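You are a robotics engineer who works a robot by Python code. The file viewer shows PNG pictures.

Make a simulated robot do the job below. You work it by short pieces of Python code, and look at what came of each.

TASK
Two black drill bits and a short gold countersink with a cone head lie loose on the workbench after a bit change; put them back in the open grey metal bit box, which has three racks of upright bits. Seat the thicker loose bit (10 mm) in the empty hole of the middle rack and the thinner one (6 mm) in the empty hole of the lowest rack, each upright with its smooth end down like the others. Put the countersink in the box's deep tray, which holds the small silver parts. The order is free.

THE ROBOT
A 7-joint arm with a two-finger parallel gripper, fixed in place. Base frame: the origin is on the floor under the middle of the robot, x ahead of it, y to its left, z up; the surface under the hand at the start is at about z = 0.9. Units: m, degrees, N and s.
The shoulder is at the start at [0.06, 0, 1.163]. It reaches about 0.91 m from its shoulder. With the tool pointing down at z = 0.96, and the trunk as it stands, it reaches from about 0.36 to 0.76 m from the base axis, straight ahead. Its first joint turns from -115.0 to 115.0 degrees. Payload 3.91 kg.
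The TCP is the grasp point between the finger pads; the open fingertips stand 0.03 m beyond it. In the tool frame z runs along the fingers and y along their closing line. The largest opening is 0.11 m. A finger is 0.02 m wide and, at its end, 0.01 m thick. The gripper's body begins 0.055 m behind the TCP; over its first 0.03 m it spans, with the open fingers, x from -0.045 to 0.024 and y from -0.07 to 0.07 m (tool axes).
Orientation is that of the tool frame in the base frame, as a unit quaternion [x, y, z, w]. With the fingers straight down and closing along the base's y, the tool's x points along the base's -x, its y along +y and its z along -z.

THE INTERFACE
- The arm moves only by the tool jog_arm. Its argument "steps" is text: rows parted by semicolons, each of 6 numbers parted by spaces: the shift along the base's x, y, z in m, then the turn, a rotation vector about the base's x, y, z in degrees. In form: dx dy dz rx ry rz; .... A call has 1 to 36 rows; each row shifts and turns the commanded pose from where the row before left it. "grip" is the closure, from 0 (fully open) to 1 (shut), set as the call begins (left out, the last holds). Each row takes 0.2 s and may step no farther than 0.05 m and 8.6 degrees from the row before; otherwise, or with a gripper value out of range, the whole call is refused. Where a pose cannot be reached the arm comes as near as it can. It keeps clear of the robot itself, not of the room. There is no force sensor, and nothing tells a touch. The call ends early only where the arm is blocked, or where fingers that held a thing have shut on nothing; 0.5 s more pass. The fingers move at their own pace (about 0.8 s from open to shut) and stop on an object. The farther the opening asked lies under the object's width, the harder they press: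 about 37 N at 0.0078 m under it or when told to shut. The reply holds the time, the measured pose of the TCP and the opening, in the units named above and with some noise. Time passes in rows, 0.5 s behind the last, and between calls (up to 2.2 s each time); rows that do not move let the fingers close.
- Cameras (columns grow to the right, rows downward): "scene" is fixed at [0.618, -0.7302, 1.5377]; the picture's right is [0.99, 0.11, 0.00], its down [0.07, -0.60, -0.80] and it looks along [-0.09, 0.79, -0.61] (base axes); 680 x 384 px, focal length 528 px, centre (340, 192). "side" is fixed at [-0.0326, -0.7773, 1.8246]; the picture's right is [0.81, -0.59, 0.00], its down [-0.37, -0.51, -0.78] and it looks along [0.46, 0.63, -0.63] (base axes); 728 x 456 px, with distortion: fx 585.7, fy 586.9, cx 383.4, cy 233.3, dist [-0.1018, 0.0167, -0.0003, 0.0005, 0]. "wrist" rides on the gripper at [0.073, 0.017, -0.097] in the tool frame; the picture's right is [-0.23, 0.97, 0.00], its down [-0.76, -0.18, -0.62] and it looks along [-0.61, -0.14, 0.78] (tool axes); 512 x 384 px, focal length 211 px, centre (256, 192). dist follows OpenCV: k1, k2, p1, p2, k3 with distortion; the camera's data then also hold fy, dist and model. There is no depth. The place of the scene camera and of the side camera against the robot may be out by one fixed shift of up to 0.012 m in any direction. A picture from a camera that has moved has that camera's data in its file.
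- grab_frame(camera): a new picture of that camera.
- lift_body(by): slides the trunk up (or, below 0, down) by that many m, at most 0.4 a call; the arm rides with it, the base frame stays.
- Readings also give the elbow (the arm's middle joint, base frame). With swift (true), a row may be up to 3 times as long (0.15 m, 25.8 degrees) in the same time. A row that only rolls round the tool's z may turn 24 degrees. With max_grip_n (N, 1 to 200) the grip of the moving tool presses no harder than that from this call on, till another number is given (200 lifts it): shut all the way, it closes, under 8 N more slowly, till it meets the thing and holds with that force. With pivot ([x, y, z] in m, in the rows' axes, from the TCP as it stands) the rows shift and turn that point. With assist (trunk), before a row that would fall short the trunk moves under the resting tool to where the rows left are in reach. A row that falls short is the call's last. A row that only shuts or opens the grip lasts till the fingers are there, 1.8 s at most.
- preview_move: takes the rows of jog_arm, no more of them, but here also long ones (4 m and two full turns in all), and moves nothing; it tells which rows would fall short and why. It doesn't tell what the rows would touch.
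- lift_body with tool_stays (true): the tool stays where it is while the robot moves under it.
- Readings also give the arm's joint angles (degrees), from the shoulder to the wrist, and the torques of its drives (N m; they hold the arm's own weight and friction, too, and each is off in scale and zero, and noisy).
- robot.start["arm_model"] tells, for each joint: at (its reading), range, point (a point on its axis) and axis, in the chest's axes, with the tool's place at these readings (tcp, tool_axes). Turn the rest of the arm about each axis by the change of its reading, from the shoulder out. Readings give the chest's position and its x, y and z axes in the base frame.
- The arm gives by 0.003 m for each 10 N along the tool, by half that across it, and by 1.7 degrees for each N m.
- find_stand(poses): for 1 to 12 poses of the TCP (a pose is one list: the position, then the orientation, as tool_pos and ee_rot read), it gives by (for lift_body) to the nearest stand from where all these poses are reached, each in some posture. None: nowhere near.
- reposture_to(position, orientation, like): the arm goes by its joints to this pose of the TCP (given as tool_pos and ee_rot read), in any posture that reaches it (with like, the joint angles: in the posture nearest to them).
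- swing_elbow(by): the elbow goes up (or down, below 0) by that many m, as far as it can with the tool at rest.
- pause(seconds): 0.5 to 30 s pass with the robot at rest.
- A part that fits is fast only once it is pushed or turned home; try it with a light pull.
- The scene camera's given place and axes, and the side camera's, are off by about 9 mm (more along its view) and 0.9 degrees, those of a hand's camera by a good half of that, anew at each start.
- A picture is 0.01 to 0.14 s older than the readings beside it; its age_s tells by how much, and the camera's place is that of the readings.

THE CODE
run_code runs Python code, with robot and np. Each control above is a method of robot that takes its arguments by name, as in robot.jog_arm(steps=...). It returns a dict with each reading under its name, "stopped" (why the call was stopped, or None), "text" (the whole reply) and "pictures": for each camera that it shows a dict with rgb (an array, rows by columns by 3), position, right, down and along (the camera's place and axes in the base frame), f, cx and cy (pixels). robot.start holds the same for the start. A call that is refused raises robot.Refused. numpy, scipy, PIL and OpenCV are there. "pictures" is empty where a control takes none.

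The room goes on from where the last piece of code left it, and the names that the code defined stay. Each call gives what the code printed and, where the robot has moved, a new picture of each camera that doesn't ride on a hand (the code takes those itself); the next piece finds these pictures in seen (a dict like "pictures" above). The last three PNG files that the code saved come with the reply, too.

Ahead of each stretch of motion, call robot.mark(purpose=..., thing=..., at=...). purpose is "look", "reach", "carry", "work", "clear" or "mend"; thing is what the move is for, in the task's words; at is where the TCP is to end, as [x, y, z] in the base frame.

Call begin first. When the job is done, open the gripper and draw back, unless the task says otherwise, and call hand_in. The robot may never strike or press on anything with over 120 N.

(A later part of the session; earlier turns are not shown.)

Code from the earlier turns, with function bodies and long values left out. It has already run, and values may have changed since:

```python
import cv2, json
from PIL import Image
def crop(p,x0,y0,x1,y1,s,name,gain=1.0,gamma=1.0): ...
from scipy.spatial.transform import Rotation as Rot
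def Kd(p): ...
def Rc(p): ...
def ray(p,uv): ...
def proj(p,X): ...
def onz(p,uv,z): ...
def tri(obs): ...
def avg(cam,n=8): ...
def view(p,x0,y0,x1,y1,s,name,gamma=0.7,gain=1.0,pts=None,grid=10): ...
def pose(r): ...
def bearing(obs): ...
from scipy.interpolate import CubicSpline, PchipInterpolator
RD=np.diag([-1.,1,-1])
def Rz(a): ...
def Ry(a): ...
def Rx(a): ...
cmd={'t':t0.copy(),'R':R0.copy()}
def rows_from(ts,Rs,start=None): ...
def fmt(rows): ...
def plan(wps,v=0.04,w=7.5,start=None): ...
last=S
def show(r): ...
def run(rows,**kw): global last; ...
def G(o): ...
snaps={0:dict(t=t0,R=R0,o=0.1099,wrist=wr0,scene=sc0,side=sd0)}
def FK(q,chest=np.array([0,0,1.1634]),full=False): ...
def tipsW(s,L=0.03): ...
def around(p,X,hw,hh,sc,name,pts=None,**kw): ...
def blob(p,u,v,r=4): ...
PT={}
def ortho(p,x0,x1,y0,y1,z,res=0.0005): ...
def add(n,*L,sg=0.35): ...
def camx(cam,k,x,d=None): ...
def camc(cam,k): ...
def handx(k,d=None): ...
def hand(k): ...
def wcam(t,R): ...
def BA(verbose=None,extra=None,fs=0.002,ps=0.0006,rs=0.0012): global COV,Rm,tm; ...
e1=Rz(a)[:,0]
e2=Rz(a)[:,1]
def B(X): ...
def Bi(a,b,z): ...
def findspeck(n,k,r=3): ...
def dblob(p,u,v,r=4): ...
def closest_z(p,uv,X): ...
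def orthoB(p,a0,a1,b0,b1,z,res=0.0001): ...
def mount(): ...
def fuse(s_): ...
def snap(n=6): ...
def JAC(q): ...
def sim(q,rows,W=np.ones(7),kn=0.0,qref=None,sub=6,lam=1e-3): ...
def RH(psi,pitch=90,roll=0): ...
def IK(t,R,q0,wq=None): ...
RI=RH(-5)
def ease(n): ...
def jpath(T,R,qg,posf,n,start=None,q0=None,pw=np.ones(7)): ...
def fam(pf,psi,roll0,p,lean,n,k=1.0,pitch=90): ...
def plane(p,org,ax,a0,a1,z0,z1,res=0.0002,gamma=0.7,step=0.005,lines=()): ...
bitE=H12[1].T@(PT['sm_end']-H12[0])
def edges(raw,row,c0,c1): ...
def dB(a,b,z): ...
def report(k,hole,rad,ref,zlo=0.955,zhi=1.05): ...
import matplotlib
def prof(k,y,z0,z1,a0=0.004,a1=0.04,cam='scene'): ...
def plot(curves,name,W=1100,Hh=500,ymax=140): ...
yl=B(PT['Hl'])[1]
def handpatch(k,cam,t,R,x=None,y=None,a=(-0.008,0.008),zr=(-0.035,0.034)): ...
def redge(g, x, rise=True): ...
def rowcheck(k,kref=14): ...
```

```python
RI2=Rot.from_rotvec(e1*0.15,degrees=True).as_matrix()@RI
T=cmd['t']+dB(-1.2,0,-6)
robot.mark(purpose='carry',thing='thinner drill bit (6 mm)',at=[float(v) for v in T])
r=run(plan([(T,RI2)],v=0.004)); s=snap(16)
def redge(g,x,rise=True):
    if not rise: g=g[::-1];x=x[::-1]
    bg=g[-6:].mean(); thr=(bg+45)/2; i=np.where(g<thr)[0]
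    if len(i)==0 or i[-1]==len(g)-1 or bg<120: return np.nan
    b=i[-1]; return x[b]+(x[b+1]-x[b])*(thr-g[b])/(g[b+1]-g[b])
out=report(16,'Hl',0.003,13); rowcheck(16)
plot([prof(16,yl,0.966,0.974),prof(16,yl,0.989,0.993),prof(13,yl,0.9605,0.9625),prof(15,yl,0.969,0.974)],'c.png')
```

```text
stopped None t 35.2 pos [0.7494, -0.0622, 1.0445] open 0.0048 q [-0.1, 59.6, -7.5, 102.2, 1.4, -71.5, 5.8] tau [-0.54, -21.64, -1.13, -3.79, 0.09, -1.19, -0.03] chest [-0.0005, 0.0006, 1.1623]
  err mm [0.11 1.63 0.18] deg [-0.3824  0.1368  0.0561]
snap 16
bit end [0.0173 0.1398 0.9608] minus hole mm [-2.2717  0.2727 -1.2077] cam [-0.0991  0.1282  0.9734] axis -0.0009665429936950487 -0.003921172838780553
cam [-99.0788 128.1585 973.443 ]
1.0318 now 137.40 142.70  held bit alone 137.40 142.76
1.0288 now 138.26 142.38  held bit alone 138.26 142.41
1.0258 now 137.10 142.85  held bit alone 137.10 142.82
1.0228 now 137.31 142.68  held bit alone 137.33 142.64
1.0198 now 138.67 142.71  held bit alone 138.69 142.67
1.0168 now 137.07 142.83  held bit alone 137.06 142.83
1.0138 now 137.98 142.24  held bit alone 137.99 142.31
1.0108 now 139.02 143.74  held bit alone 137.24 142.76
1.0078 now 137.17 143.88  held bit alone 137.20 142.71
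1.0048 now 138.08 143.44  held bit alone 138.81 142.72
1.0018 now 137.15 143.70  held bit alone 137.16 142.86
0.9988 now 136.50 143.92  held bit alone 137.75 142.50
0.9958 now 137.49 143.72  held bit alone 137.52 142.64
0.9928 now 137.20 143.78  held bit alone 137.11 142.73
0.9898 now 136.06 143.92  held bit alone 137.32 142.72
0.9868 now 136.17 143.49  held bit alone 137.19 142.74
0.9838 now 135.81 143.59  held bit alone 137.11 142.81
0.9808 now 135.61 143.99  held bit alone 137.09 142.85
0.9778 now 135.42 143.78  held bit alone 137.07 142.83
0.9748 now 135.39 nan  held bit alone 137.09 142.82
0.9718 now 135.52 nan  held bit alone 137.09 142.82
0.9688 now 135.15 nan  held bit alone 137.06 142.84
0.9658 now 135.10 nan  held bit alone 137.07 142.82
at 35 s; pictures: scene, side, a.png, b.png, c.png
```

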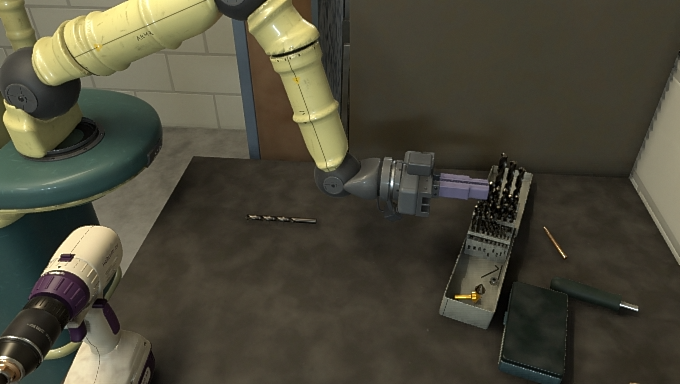

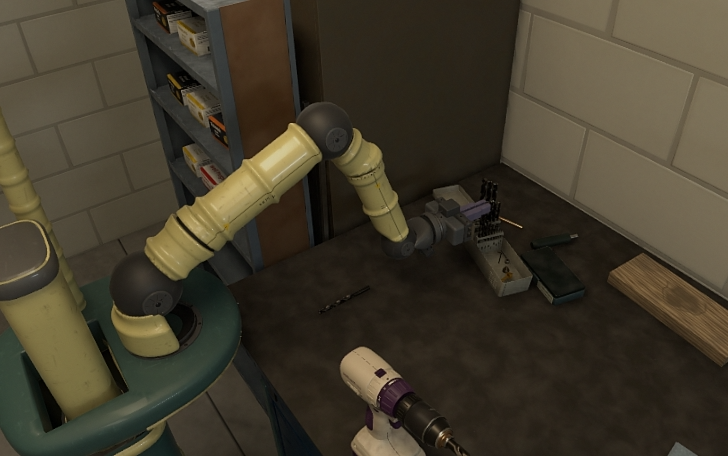

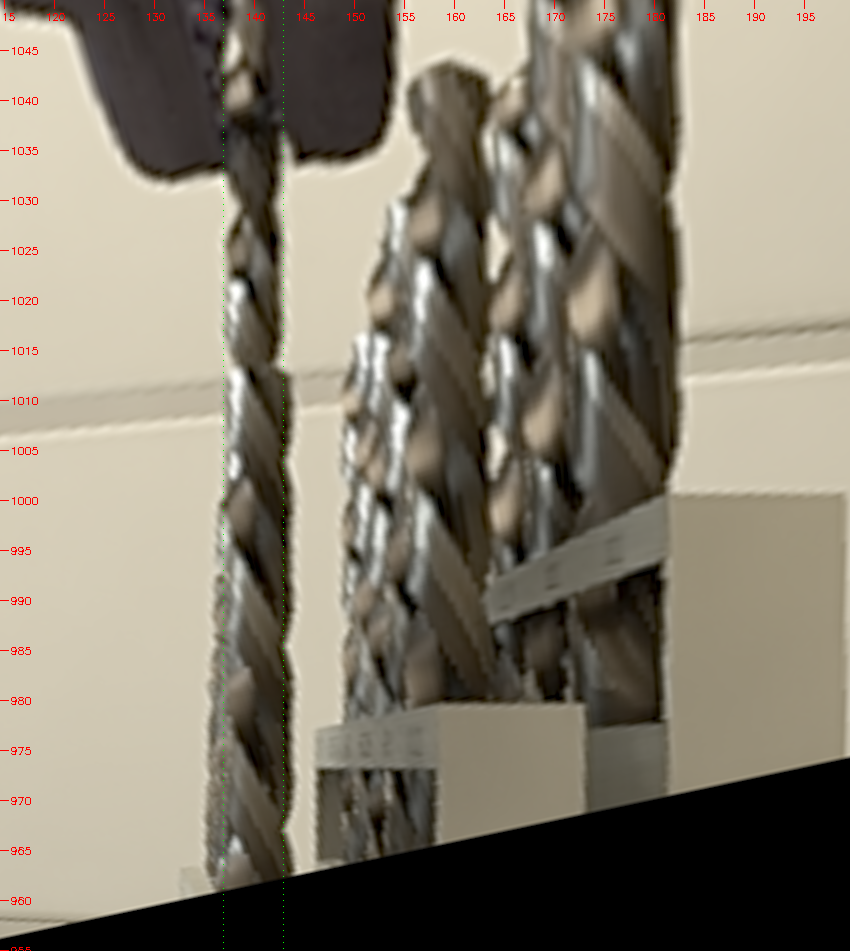

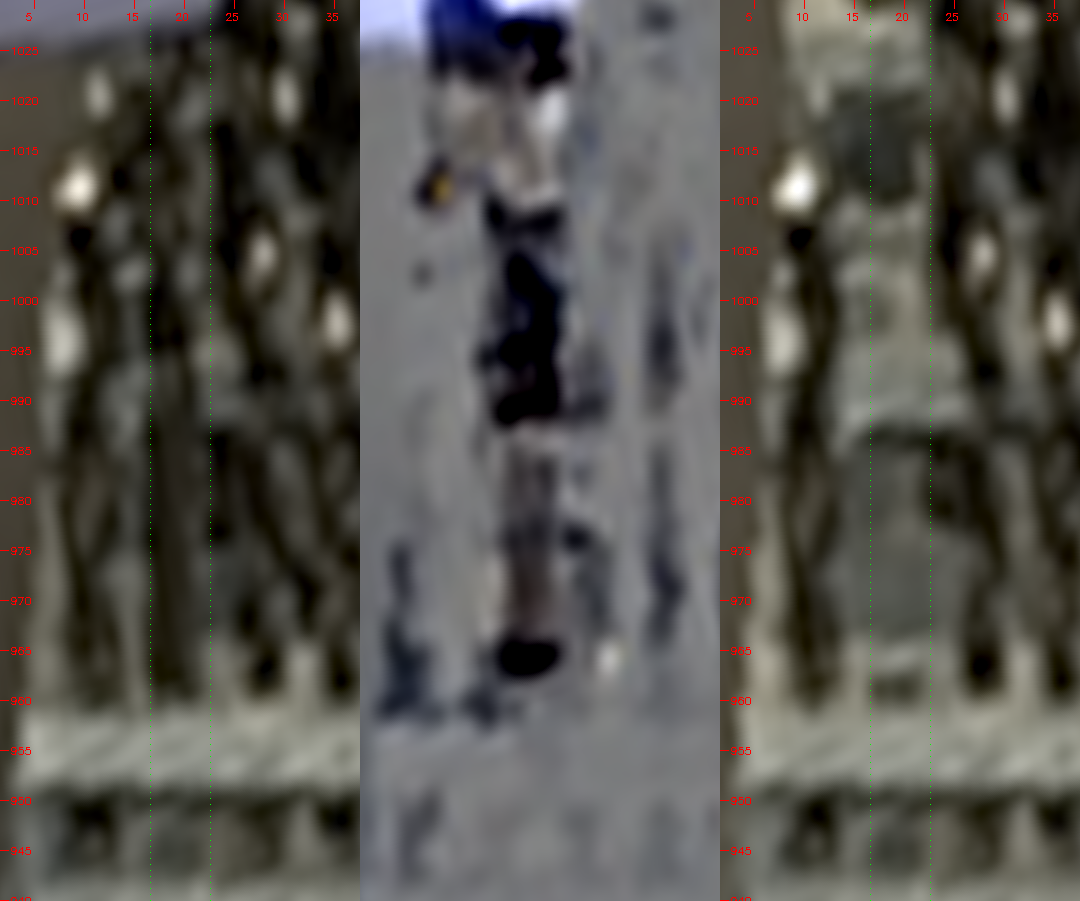

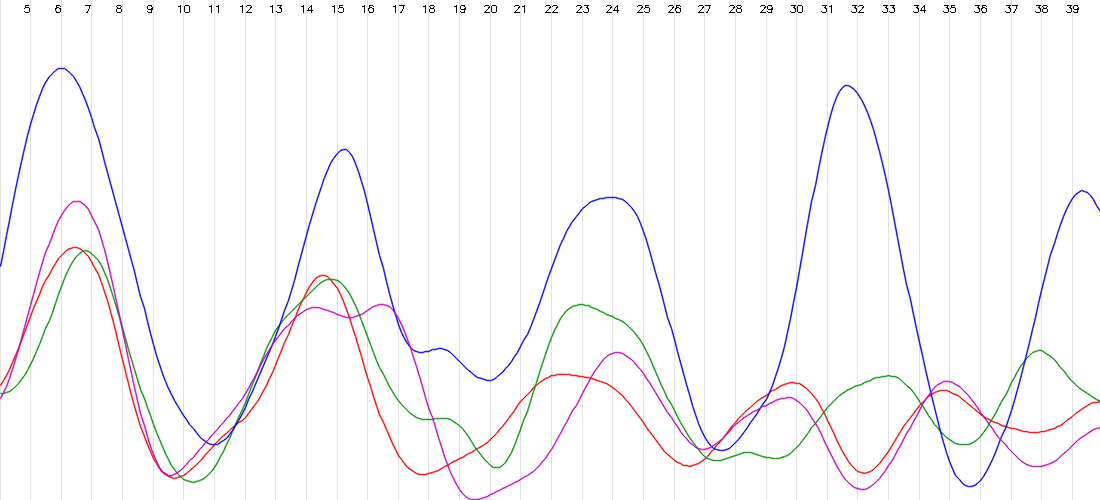

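```python
T=cmd['t']+dB(0.6,-0.25,-1.2)
r=run(plan([(T,RI2)],v=0.004)); s=snap(16)
out=report(17,'Hl',0.003,13); rowcheck(17)
plot([prof(17,yl,0.966,0.974),prof(17,yl,0.989,0.993),prof(13,yl,0.9605,0.9625),prof(15,yl,0.969,0.974),prof(16,yl,0.966,0.974)],'c.png')
```

```text
stopped None t 35.8 pos [0.7509, -0.0636, 1.0443] open 0.0048 q [0.0, 59.9, -7.5, 101.8, 1.3, -71.3, 5.9] tau [-0.49, -22.03, -1.26, -3.64, 0.08, -1.07, -0.01] chest [-0.0005, 0.0005, 1.1623]
  err mm [1.11 0.65 1.18] deg [-0.3823  0.1369  0.0561]
snap 17
bit end [0.0187 0.1392 0.9611] minus hole mm [-0.8768 -0.3525 -0.8708] cam [-0.0977  0.1276  0.9737] axis -7.01448860621573e-05 -0.004831754704861412
cam [-97.7035 127.628  973.6858]
1.0321 now 136.85 142.20  held bit alone 136.85 142.21
1.0291 now 137.69 141.86  held bit alone 137.69 141.86
1.0261 now 136.53 142.33  held bit alone 136.54 142.26
1.0231 now 136.76 142.12  held bit alone 136.76 142.08
1.0201 now 138.09 142.14  held bit alone 138.12 142.10
1.0171 now 136.50 142.23  held bit alone 136.49 142.26
1.0141 now 139.04 143.76  held bit alone 137.43 141.74
1.0111 now 136.62 143.93  held bit alone 136.66 142.18
1.0081 now 136.67 143.63  held bit alone 136.62 142.13
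1.0051 now 138.10 143.51  held bit alone 138.23 142.14
1.0021 now 136.45 143.91  held bit alone 136.57 142.28
0.9991 now 137.34 143.79  held bit alone 137.16 141.91
0.9961 now 136.80 143.76  held bit alone 136.92 142.05
0.9931 now 135.95 143.94  held bit alone 136.51 142.13
0.9901 now 135.83 143.72  held bit alone 136.72 142.13
0.9871 now 135.93 143.34  held bit alone 136.59 142.15
0.9841 now 135.65 143.95  held bit alone 136.50 142.21
0.9811 now 135.60 143.85  held bit alone 136.49 142.24
0.9781 now 135.18 nan  held bit alone 136.46 142.23
0.9751 now 135.14 nan  held bit alone 136.48 142.21
0.9721 now 135.04 nan  held bit alone 136.48 142.21
0.9691 now 134.88 nan  held bit alone 136.44 142.22
0.9661 now 134.95 nan  held bit alone 136.45 142.20
at 36 s; pictures: scene, side, a.png, b.png, c.png
```

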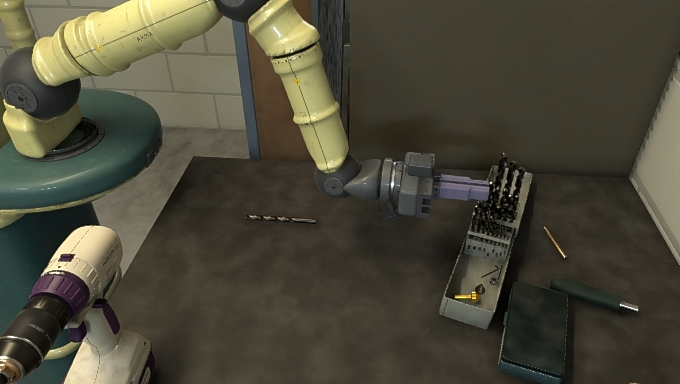

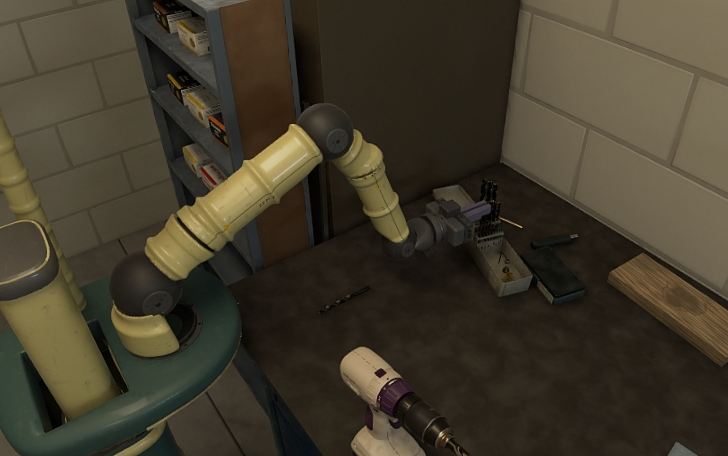

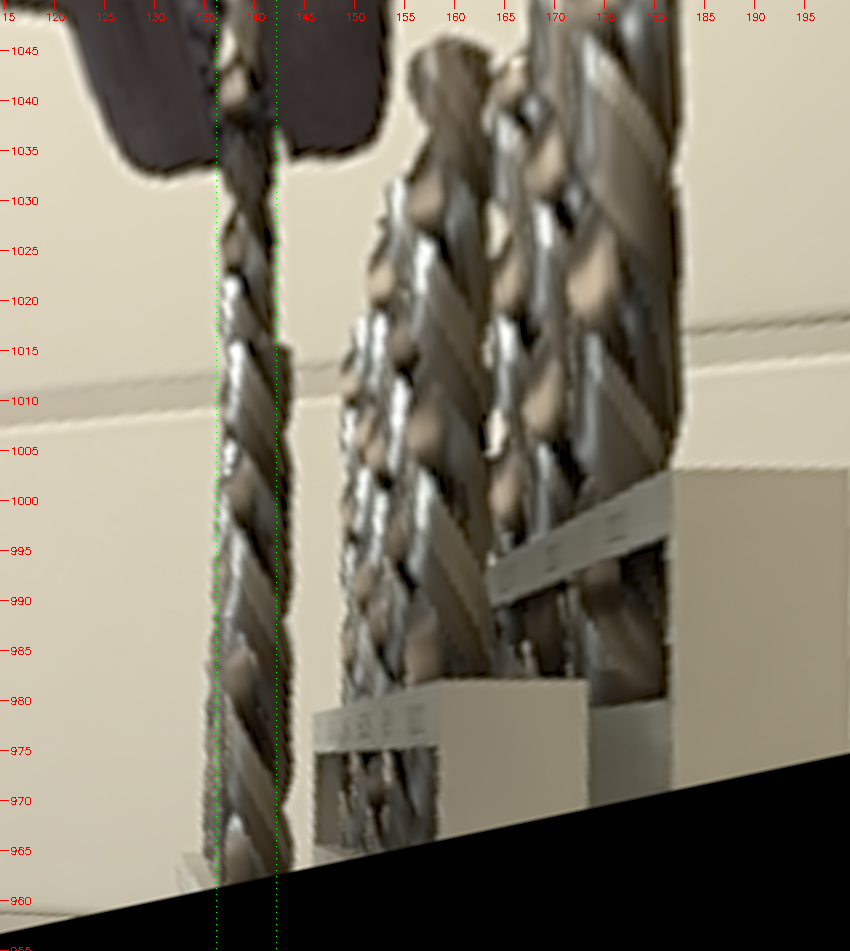

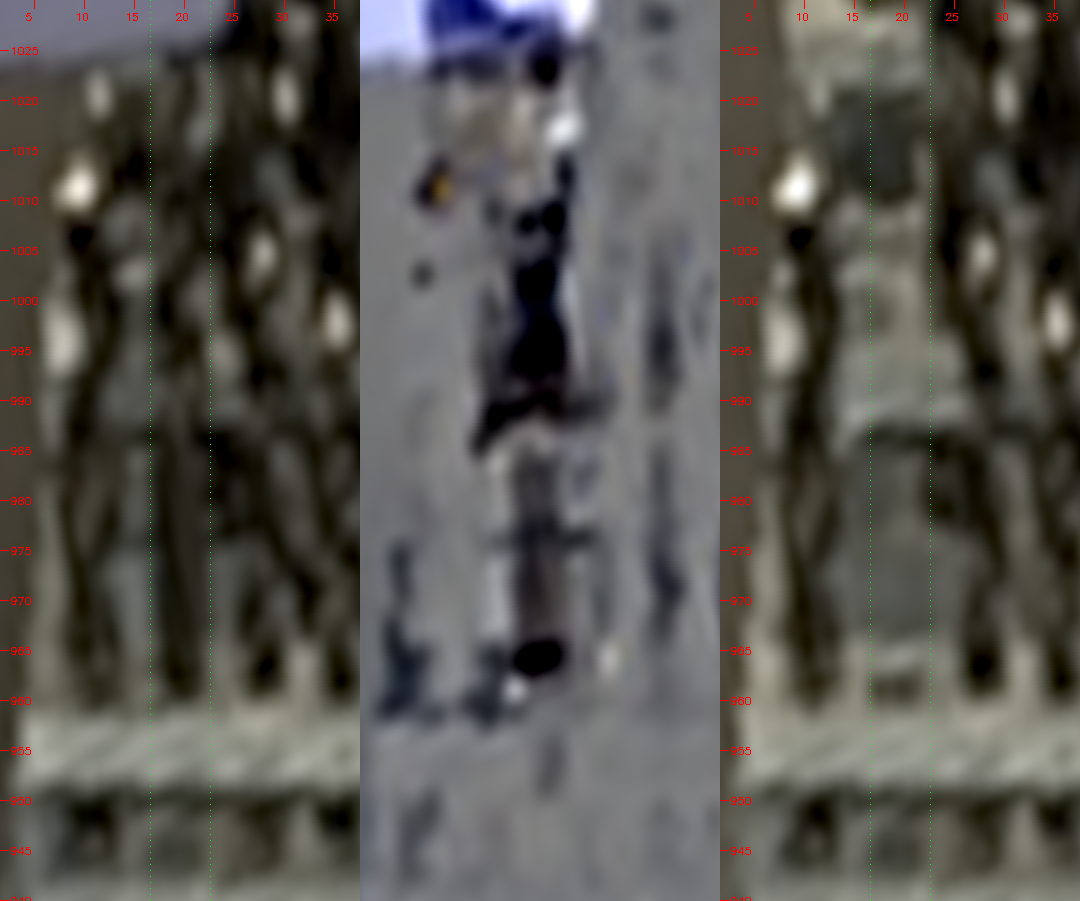

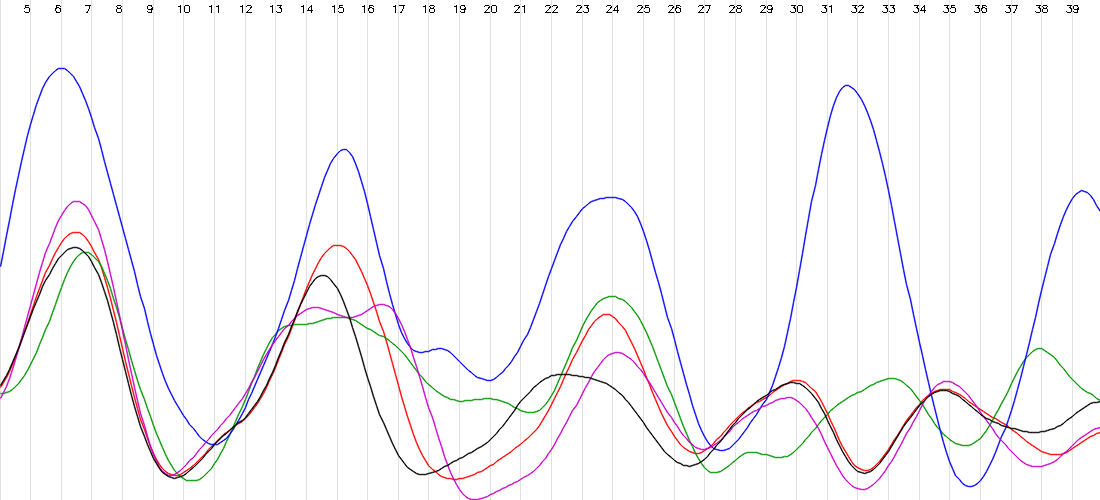

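```python
T=cmd['t']+dB(-0.1,0.05,-4)
robot.mark(purpose='work',thing='thinner drill bit (6 mm)',at=[float(v) for v in T+[0,0,-0.015]])
r=run(plan([(T,RI2)],v=0.002)); s=snap(12)
out=report(18,'Hl',0.003,13)
def slip(k,kref=14,v0=135,v1=182):
    a=snaps[kref]['wrist']['rgb'];b=snaps[k]['wrist']['rgb']
    Image.fromarray(np.hstack([view(snaps[j]['wrist'],220,95,290,195,8,'c.png',gamma=0.6) for j in(kref,k)])).save('c.png')
slip(18)
```

```text
stopped None t 36.8 pos [0.751, -0.0625, 1.0385] open 0.0048 q [0.0, 60.5, -7.4, 101.7, 1.4, -71.8, 5.8] tau [-0.44, -21.23, -1.06, -3.78, 0.16, -1.12, -0.01] chest [-0.0005, 0.0005, 1.1623]
  err mm [ 1.29  1.67 -0.62] deg [-0.386   0.0559  0.0525]
snap 18
bit end [0.0185 0.1399 0.9556] minus hole mm [-1.04    0.3329 -6.3861] cam [-0.0979  0.1283  0.968 ] axis 0.0009967785251529578 -0.0031370559784546213
at 37 s; pictures: scene, side, a.png, b.png, c.png
```

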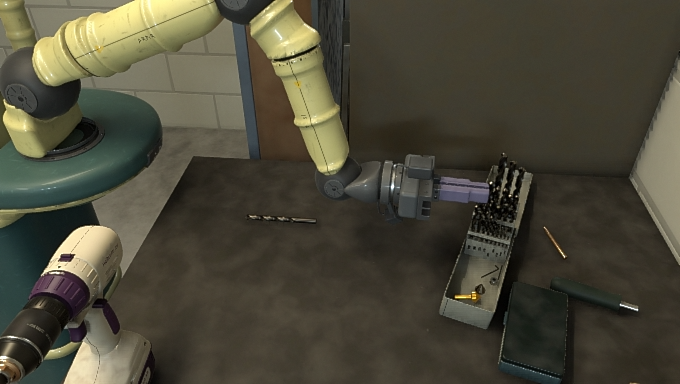

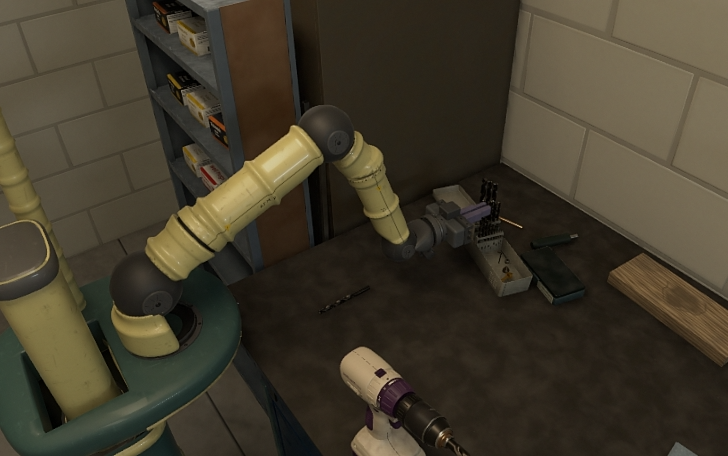

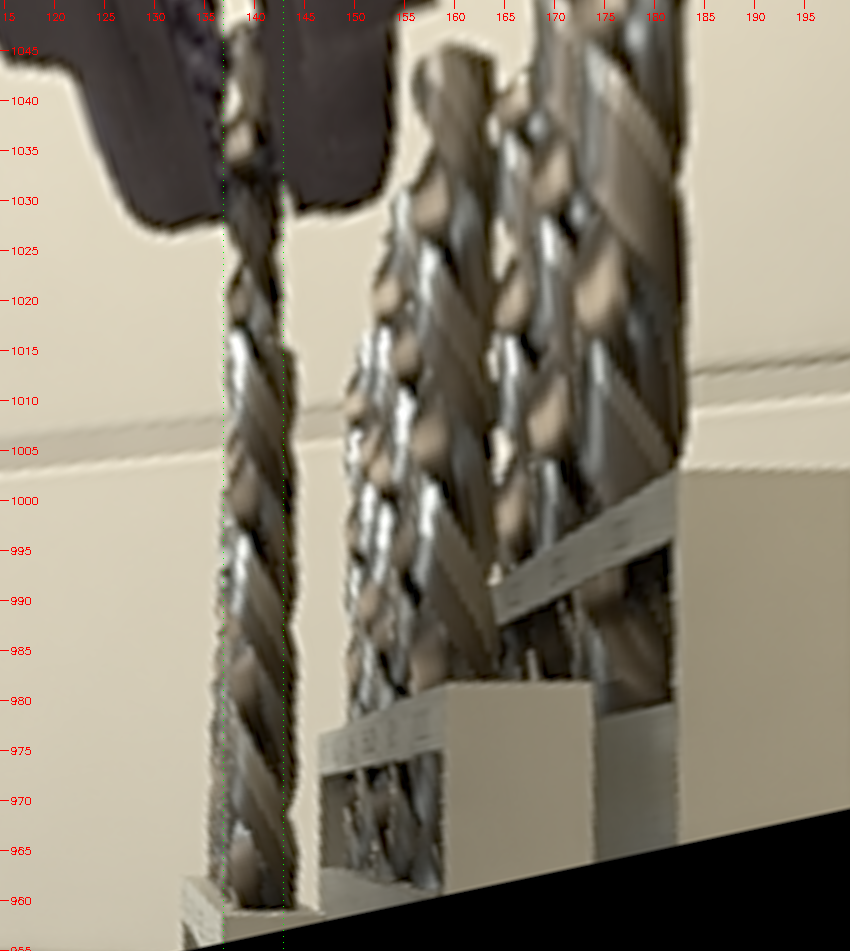

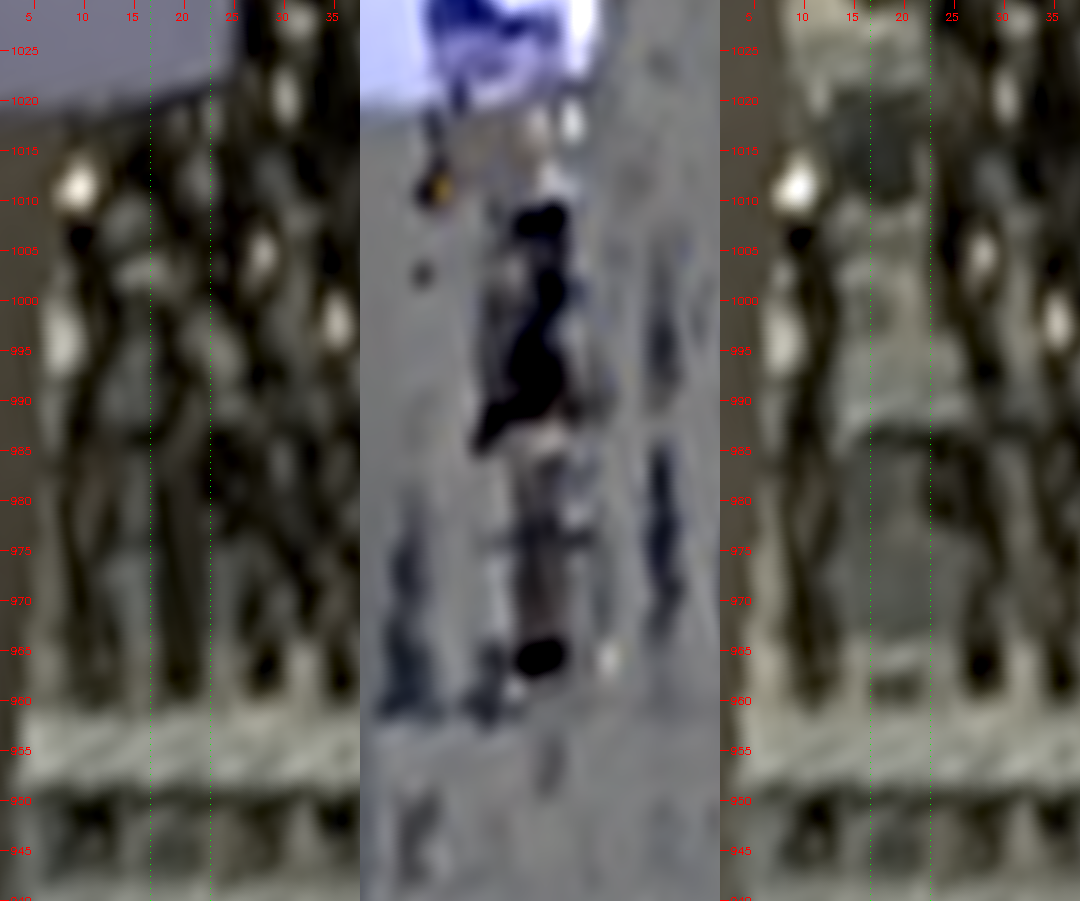

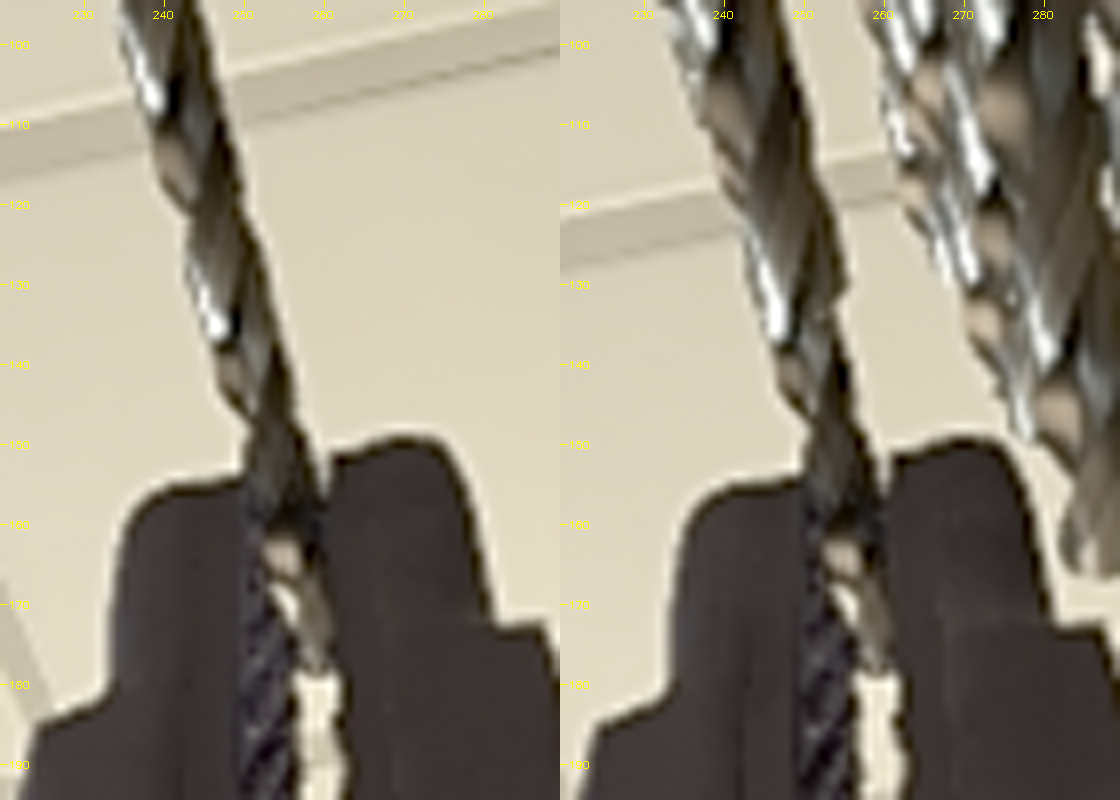

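```python
T=cmd['t']+dB(0,0,-14.3)
r=run(plan([(T,RI2)],v=0.003)); s=snap(12)
out=report(19,'Hl',0.003,13,zlo=0.94,zhi=1.035); slip(19)
```

```text
stopped None t 38.3 pos [0.7497, -0.0633, 1.0245] open 0.0048 q [0.1, 62.3, -7.3, 100.9, 1.5, -73.0, 5.8] tau [-0.53, -21.89, -1.22, -3.25, 0.02, -0.99, -0.01] chest [-0.0004, 0.0005, 1.1623]
  err mm [-0.01  0.87 -0.32] deg [-0.4703 -0.0214 -0.0251]
snap 19
bit end [0.0179 0.1393 0.9416] minus hole mm [ -1.6548  -0.2235 -20.4421] cam [-0.0985  0.1278  0.9538] axis 0.0025287982806077203 -0.00415412220176759
at 38 s; pictures: scene, side, a.png, b.png, c.png
```

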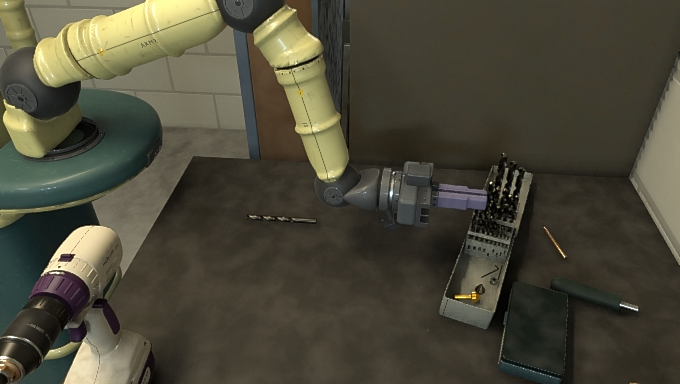

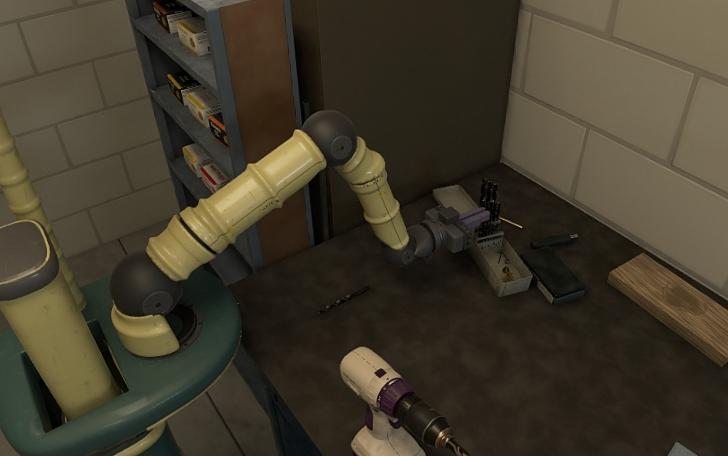

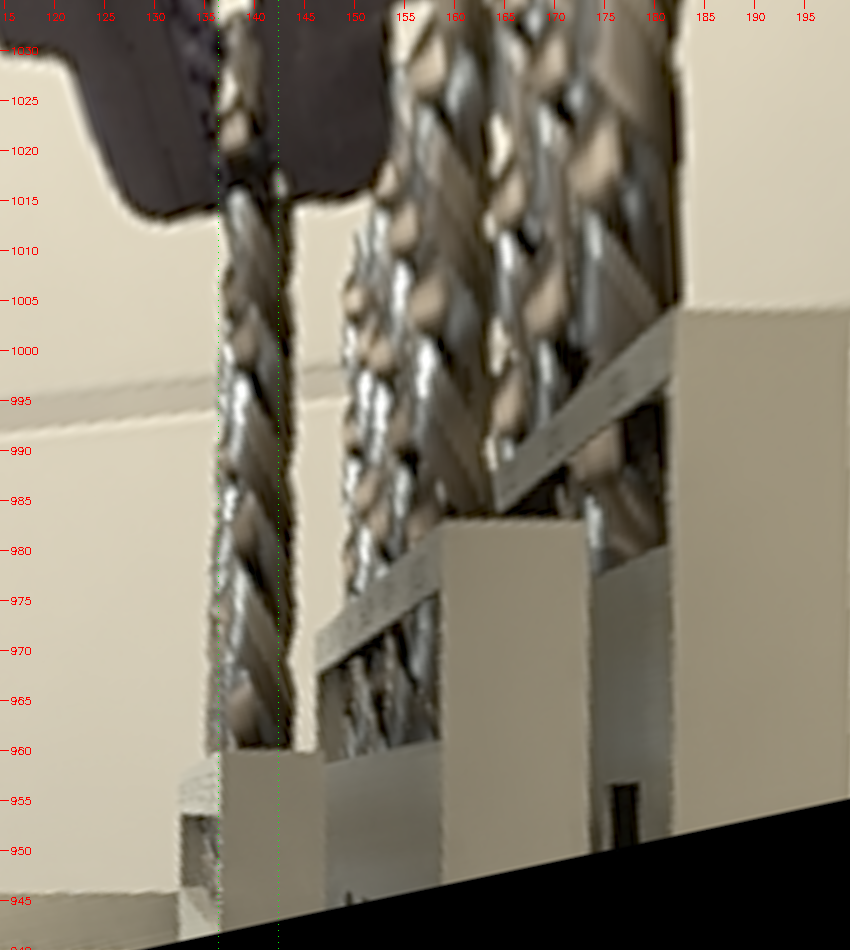

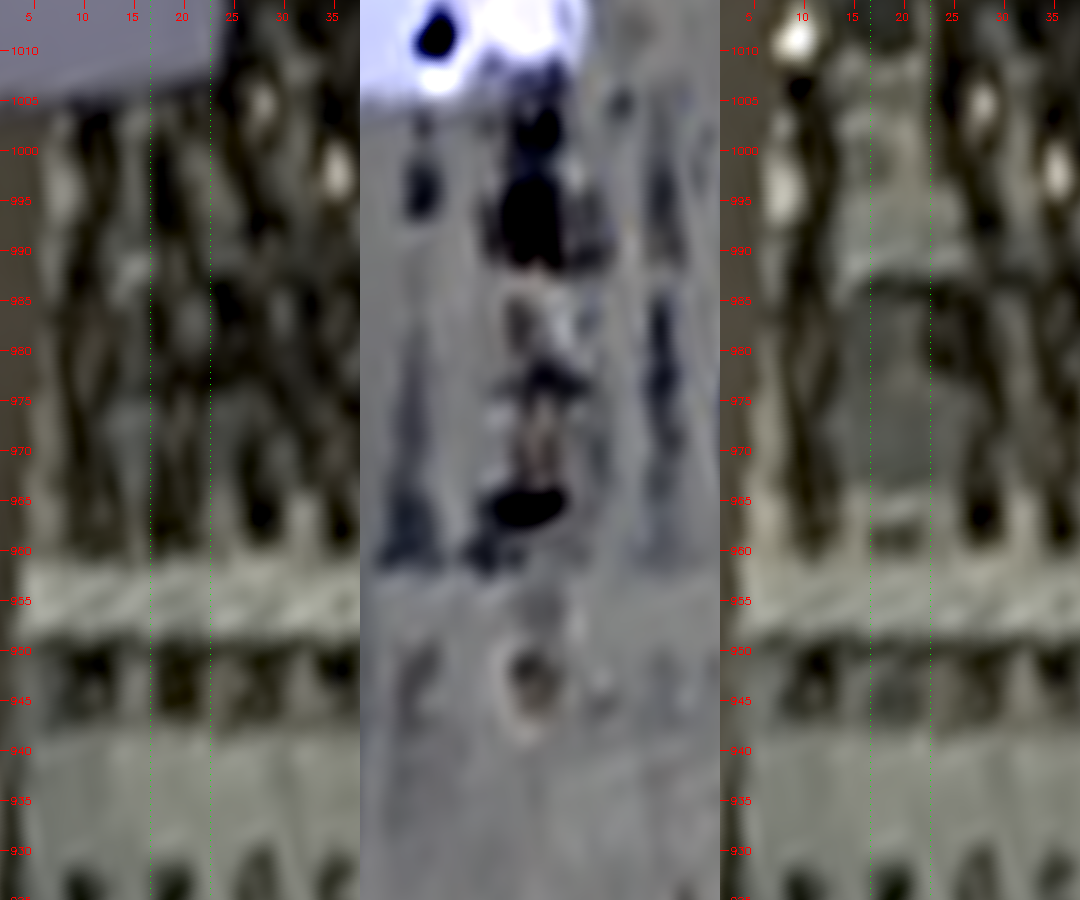

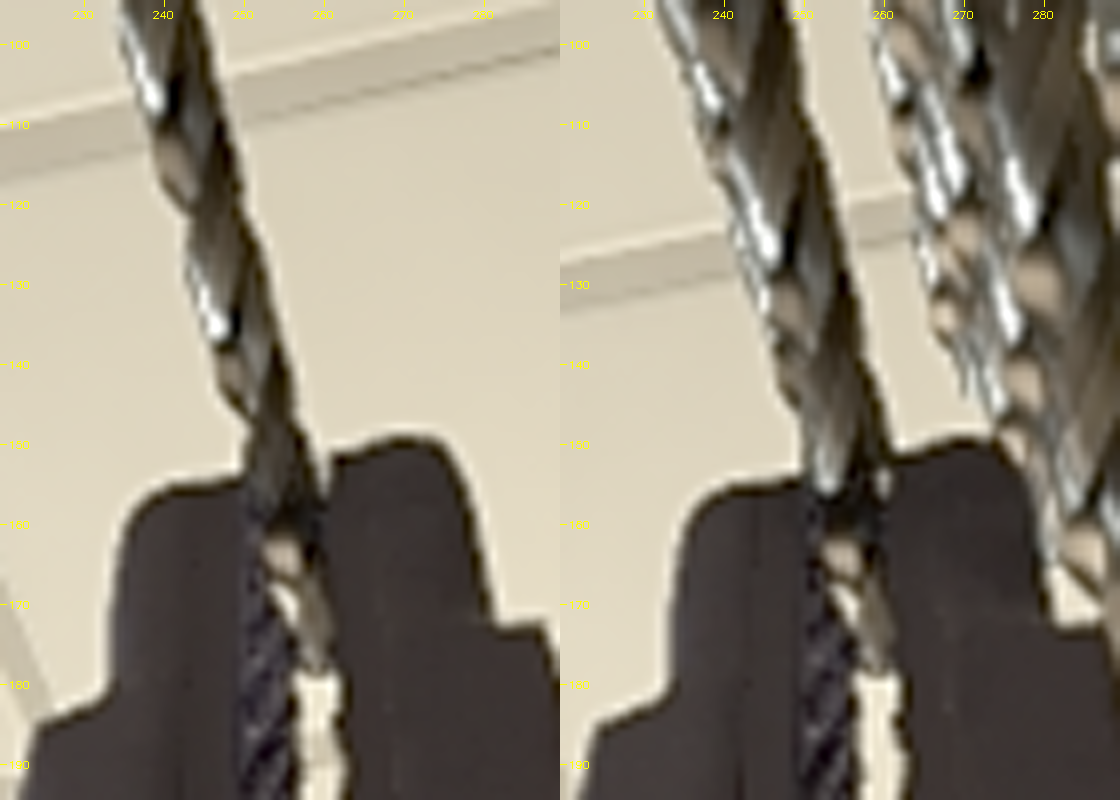

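```python
robot.mark(purpose='clear',thing='thinner drill bit (6 mm)',at=[float(v) for v in cmd['t']])
r=run(np.zeros((1,6)),grip=G(0.0125)); s=snap(12)
out=report(20,'Hl',0.003,13,zlo=0.935,zhi=1.04); slip(20,19)
```

```text
stopped None t 38.8 pos [0.7501, -0.0634, 1.0241] open 0.0127 q [0.2, 62.4, -7.2, 100.8, 1.5, -72.8, 6.0] tau [-0.78, -21.91, -1.3, -3.63, 0.09, -1.19, -0.07] chest [-0.0005, 0.0006, 1.1623]
  err mm [ 0.39  0.77 -0.72] deg [-0.0585  0.1227  0.0562]
snap 20
bit end [0.0183 0.1398 0.9412] minus hole mm [ -1.2703   0.2422 -20.8606] cam [-0.0981  0.128   0.9537] axis -0.0008277068211862876 0.0015879042906110203
at 39 s; pictures: scene, side, a.png, b.png, c.png
```

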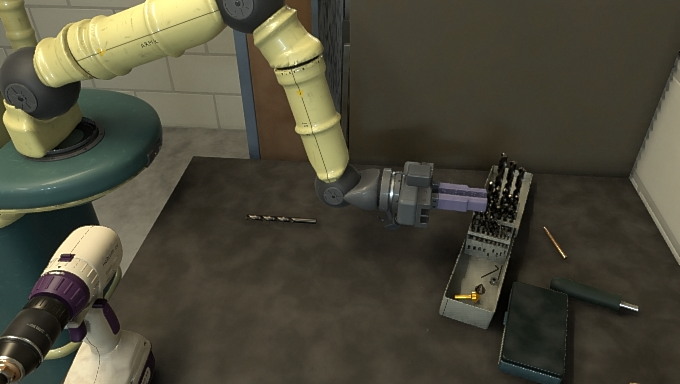

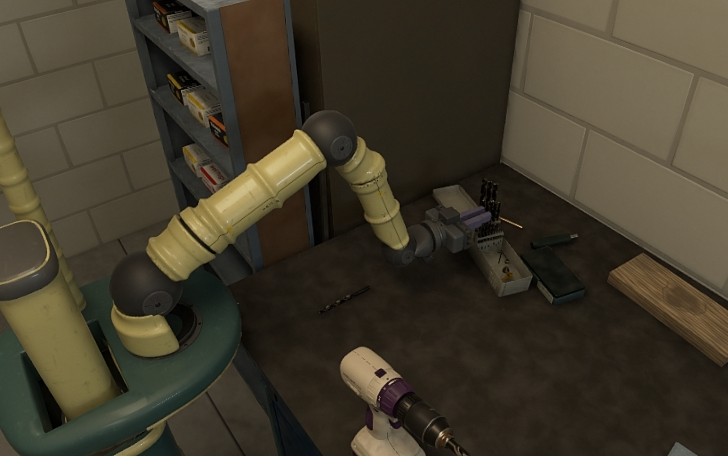

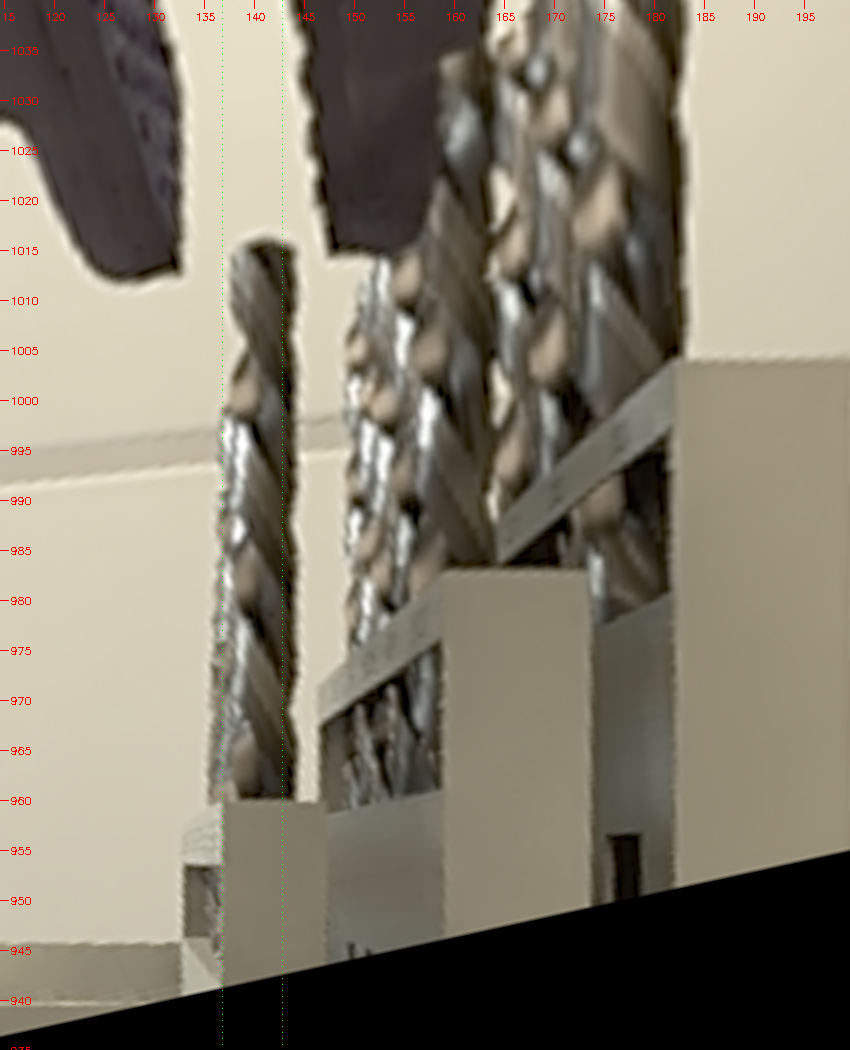

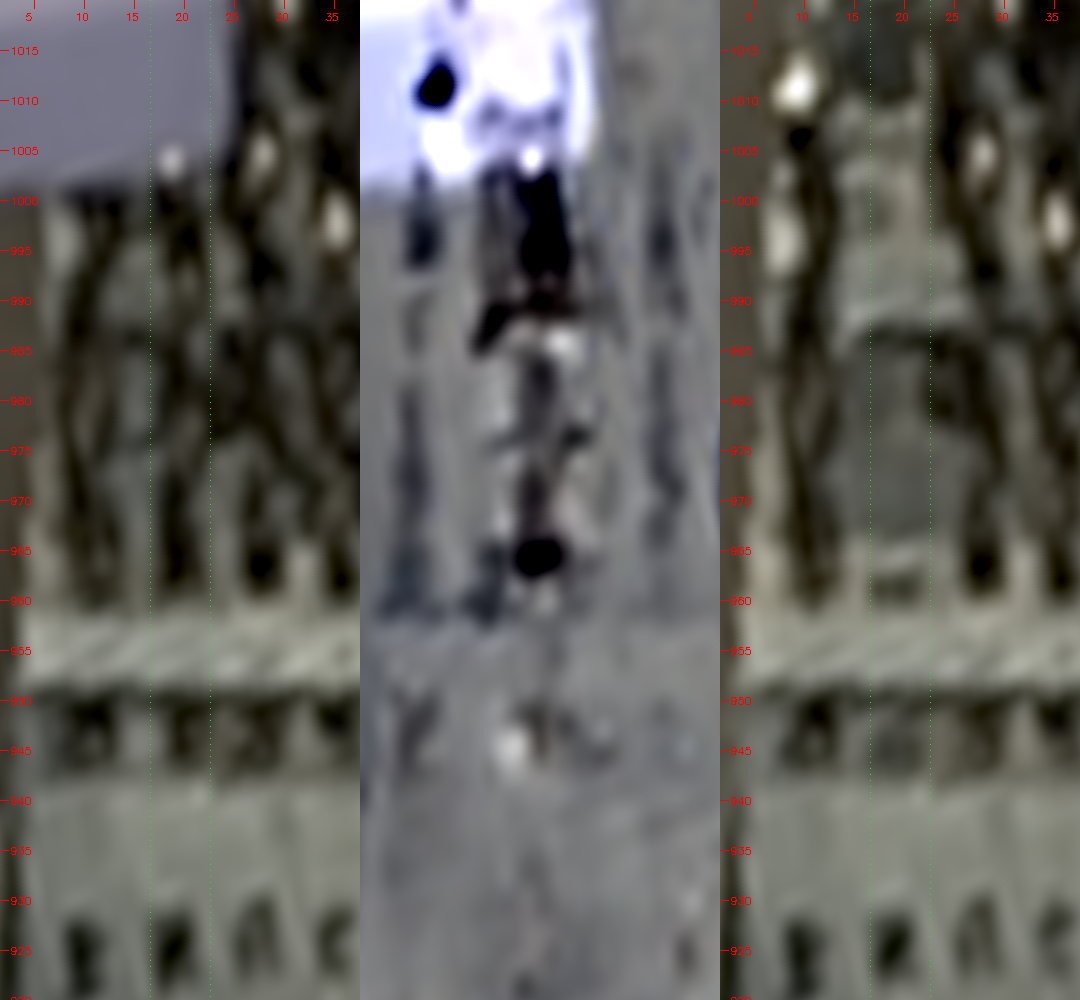

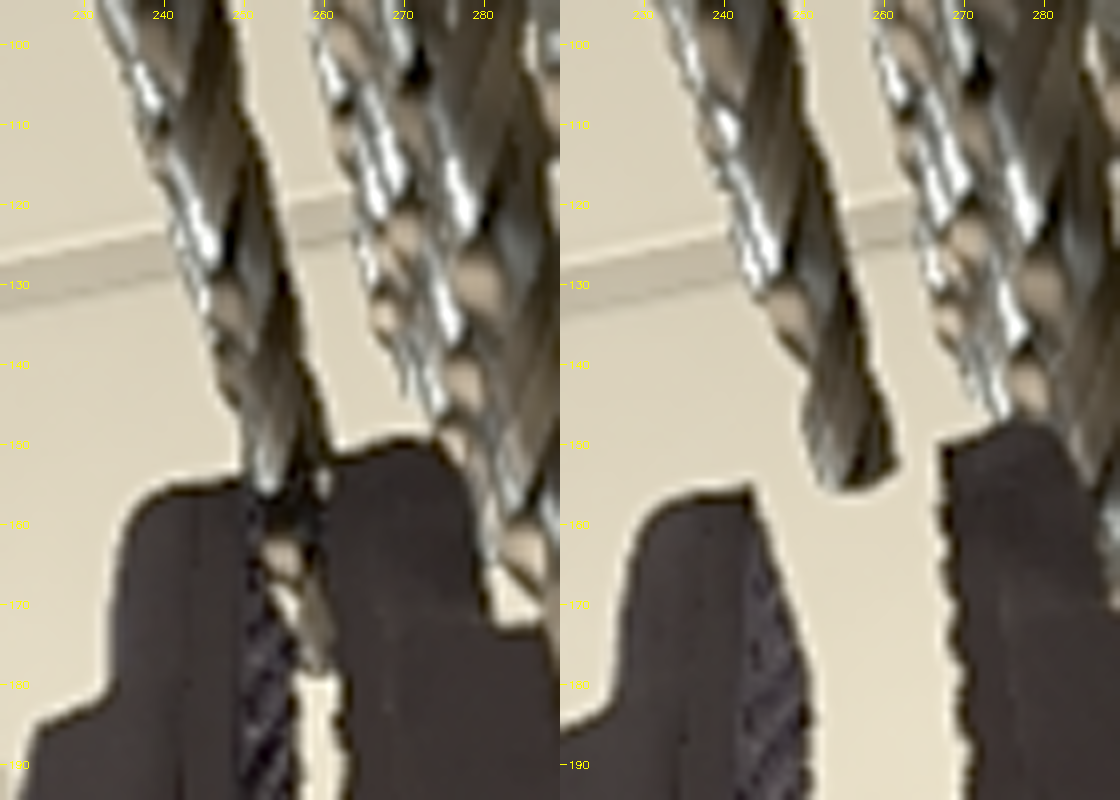

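```python
Tg=np.array([0.5005-0.103,-0.0003,0.9286])-[0.0006,0.0005,0]
qa=IK(cmd['t'],cmd['R'],last['joint angles'],np.ones(7))
Tr=cmd['t']-cmd['R'][:,2]*0.03+[0,0,0.008]
def back_path(p,lean,n,roll0=180):
    pf=PchipInterpolator([0,0.25,0.55,0.8,1],[Tg+[0,0,0.028],[0.455,-0.012,1.01],[0.555,-0.034,1.055],[0.645,-0.051,1.055],Tr])
    wt=np.ones(n);wt[0]=0.6;wt[-1]=0.35;wt[-2]=0.7;us=np.clip(1-np.cumsum(wt)/wt.sum(),0,1);us[-1]=0
    Rs=[Rz(-5*u)@Rx(lean*np.sin(np.pi*u))@Ry(-90*u**p)@Rz(roll0*(1-u))@RD for u in us]
    return [cmd['t']+(Tr-cmd['t'])*f for f in(0.35,1)]+[pf(u) for u in us],[cmd['R'],RI]+Rs
for p in(1.3,1.7):
  for lean in(14,20,26,32):
    Ts,Rs=back_path(p,lean,26); rows=rows_from(Ts,Rs); o=sim(qa,rows,sub=3)
    print(p,lean,np.round(o[-1][:7]),'rot',np.linalg.norm(rows[:,3:],axis=1).max().round(1),'dq',np.abs(np.diff(o[:,:7],axis=0)).max(0).round(1),'len',np.linalg.norm(np.diff(o[:,:7],axis=0),axis=1).sum().round(),'ey',o[:,8].min().round(2),o[:,8].max().round(2),'j4',o[:,3].max().round())
```

```text
1.3 14 [ -18.   37.  -22.  136. -124.  -16.  -55.] rot 8.6 dq [1.7 3.7 2.3 4.6 7.6 4.5 3.6] len 183.0 ey -0.01 0.07 j4 136.0
1.3 20 [ -20.   37.  -24.  136. -122.  -17.  -56.] rot 8.8 dq [1.9 3.7 2.  4.6 7.6 4.4 3.4] len 179.0 ey -0.01 0.07 j4 136.0
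1.3 26 [ -20.   37.  -25.  136. -121.  -17.  -58.] rot 9.0 dq [2.5 3.7 1.8 4.6 7.5 4.3 4.4] len 179.0 ey -0.01 0.08 j4 136.0
1.3 32 [ -21.   37.  -26.  136. -120.  -18.  -59.] rot 9.2 dq [3.1 3.8 1.5 4.6 7.5 4.2 5.1] len 182.0 ey -0.02 0.08 j4 136.0
1.7 14 [  -8.   35.  -10.  136. -149.  -11.  -31.] rot 8.4 dq [ 2.7  4.3  3.   4.6 13.6  6.4  5. ] len 217.0 ey -0.02 0.03 j4 136.0
1.7 20 [ -10.   35.  -12.  136. -143.  -11.  -36.] rot 8.5 dq [ 1.9  4.3  2.   4.6 11.1  6.3  3.7] len 204.0 ey -0.03 0.03 j4 136.0
1.7 26 [ -11.   35.  -14.  136. -139.  -12.  -40.] rot 8.6 dq [ 2.4  4.4  1.8  4.6 10.2  6.2  4.4] len 201.0 ey -0.03 0.04 j4 136.0
1.7 32 [ -12.   35.  -15.  136. -136.  -13.  -43.] rot 8.7 dq [3.1 4.4 1.5 4.6 9.9 6.1 5. ] len 202.0 ey -0.04 0.04 j4 136.0
at 39 s; pictures: none, as the robot has not moved
```

```python
Ts,Rs=back_path(1.3,17,27); rows=rows_from(Ts,Rs); print(np.linalg.norm(rows[:,3:],axis=1).max())
C=np.array([t+R@[0.1,0.017,-0.11] for t,R in zip(Ts,Rs)]); print(C[::4],C[:,2].min())
pv=robot.preview_move(steps=fmt(np.vstack([rows,[[0,0,-0.028,0,0,0]]])))['text'];print(pv)
if 'every row' in pv and C[:,2].min()>0.925:
    robot.mark(purpose='reach',thing='thicker drill bit (10 mm)',at=[float(v) for v in Tg])
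    r=run(rows[:6]); 
    r=run(rows[6:],grip=G(0.028)); s=snap(8); w=camc('wrist',21); print(last['elbow'])
    view(w,0,0,512,384,2,'a.png',grid=20,pts=proj(w,[PT['big_tip']+(PT['big_end']-PT['big_tip'])*f for f in np.linspace(0,1,9)]))
    Image.fromarray(np.hstack([view(s['scene'],455,145,540,270,7,'b.png'),view(s['side'],450,160,535,285,7,'b.png',gamma=0.6)])).save('b.png')
```

```text
8.322924282578523
[[ 0.6312 -0.0365  0.9276]
 [ 0.5533 -0.0545  0.971 ]
 [ 0.4851 -0.0939  1.0244]
 [ 0.4544 -0.1322  1.0744]
 [ 0.4574 -0.1478  1.109 ]
 [ 0.4774 -0.1256  1.1124]
 [ 0.4968 -0.0709  1.0957]
 [ 0.4969 -0.0178  1.0666]] 0.9275949045943931
every row is in reach
stopped None t 40.5 pos [0.6674, -0.0539, 1.0528] open 0.0127 q [-4.9, 47.3, -14.6, 120.7, -6.5, -62.1, -5.4] tau [-0.75, -18.89, -1.55, -2.95, 0.21, -1.05, -0.01] chest [-0.0004, 0.0005, 1.1623]
  err mm [0.37 0.52 0.56] deg [-0.2659 -0.0539  0.0118]
stopped None t 45.5 pos [0.398, 0.0007, 0.9571] open 0.028 q [-18.6, 36.6, -22.6, 136.4, -123.9, -16.1, -54.9] tau [-0.37, -13.83, -1.54, -1.63, 0.03, -0.04, 0.04] chest [0.0004, 0.0001, 1.1647]
  err mm [1.1  1.5  0.52] deg [0.1146 0.0002 0.1145]
snap 21
[0.3113, 0.0704, 1.4553]
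at 45 s; pictures: scene, side, a.png, b.png
```

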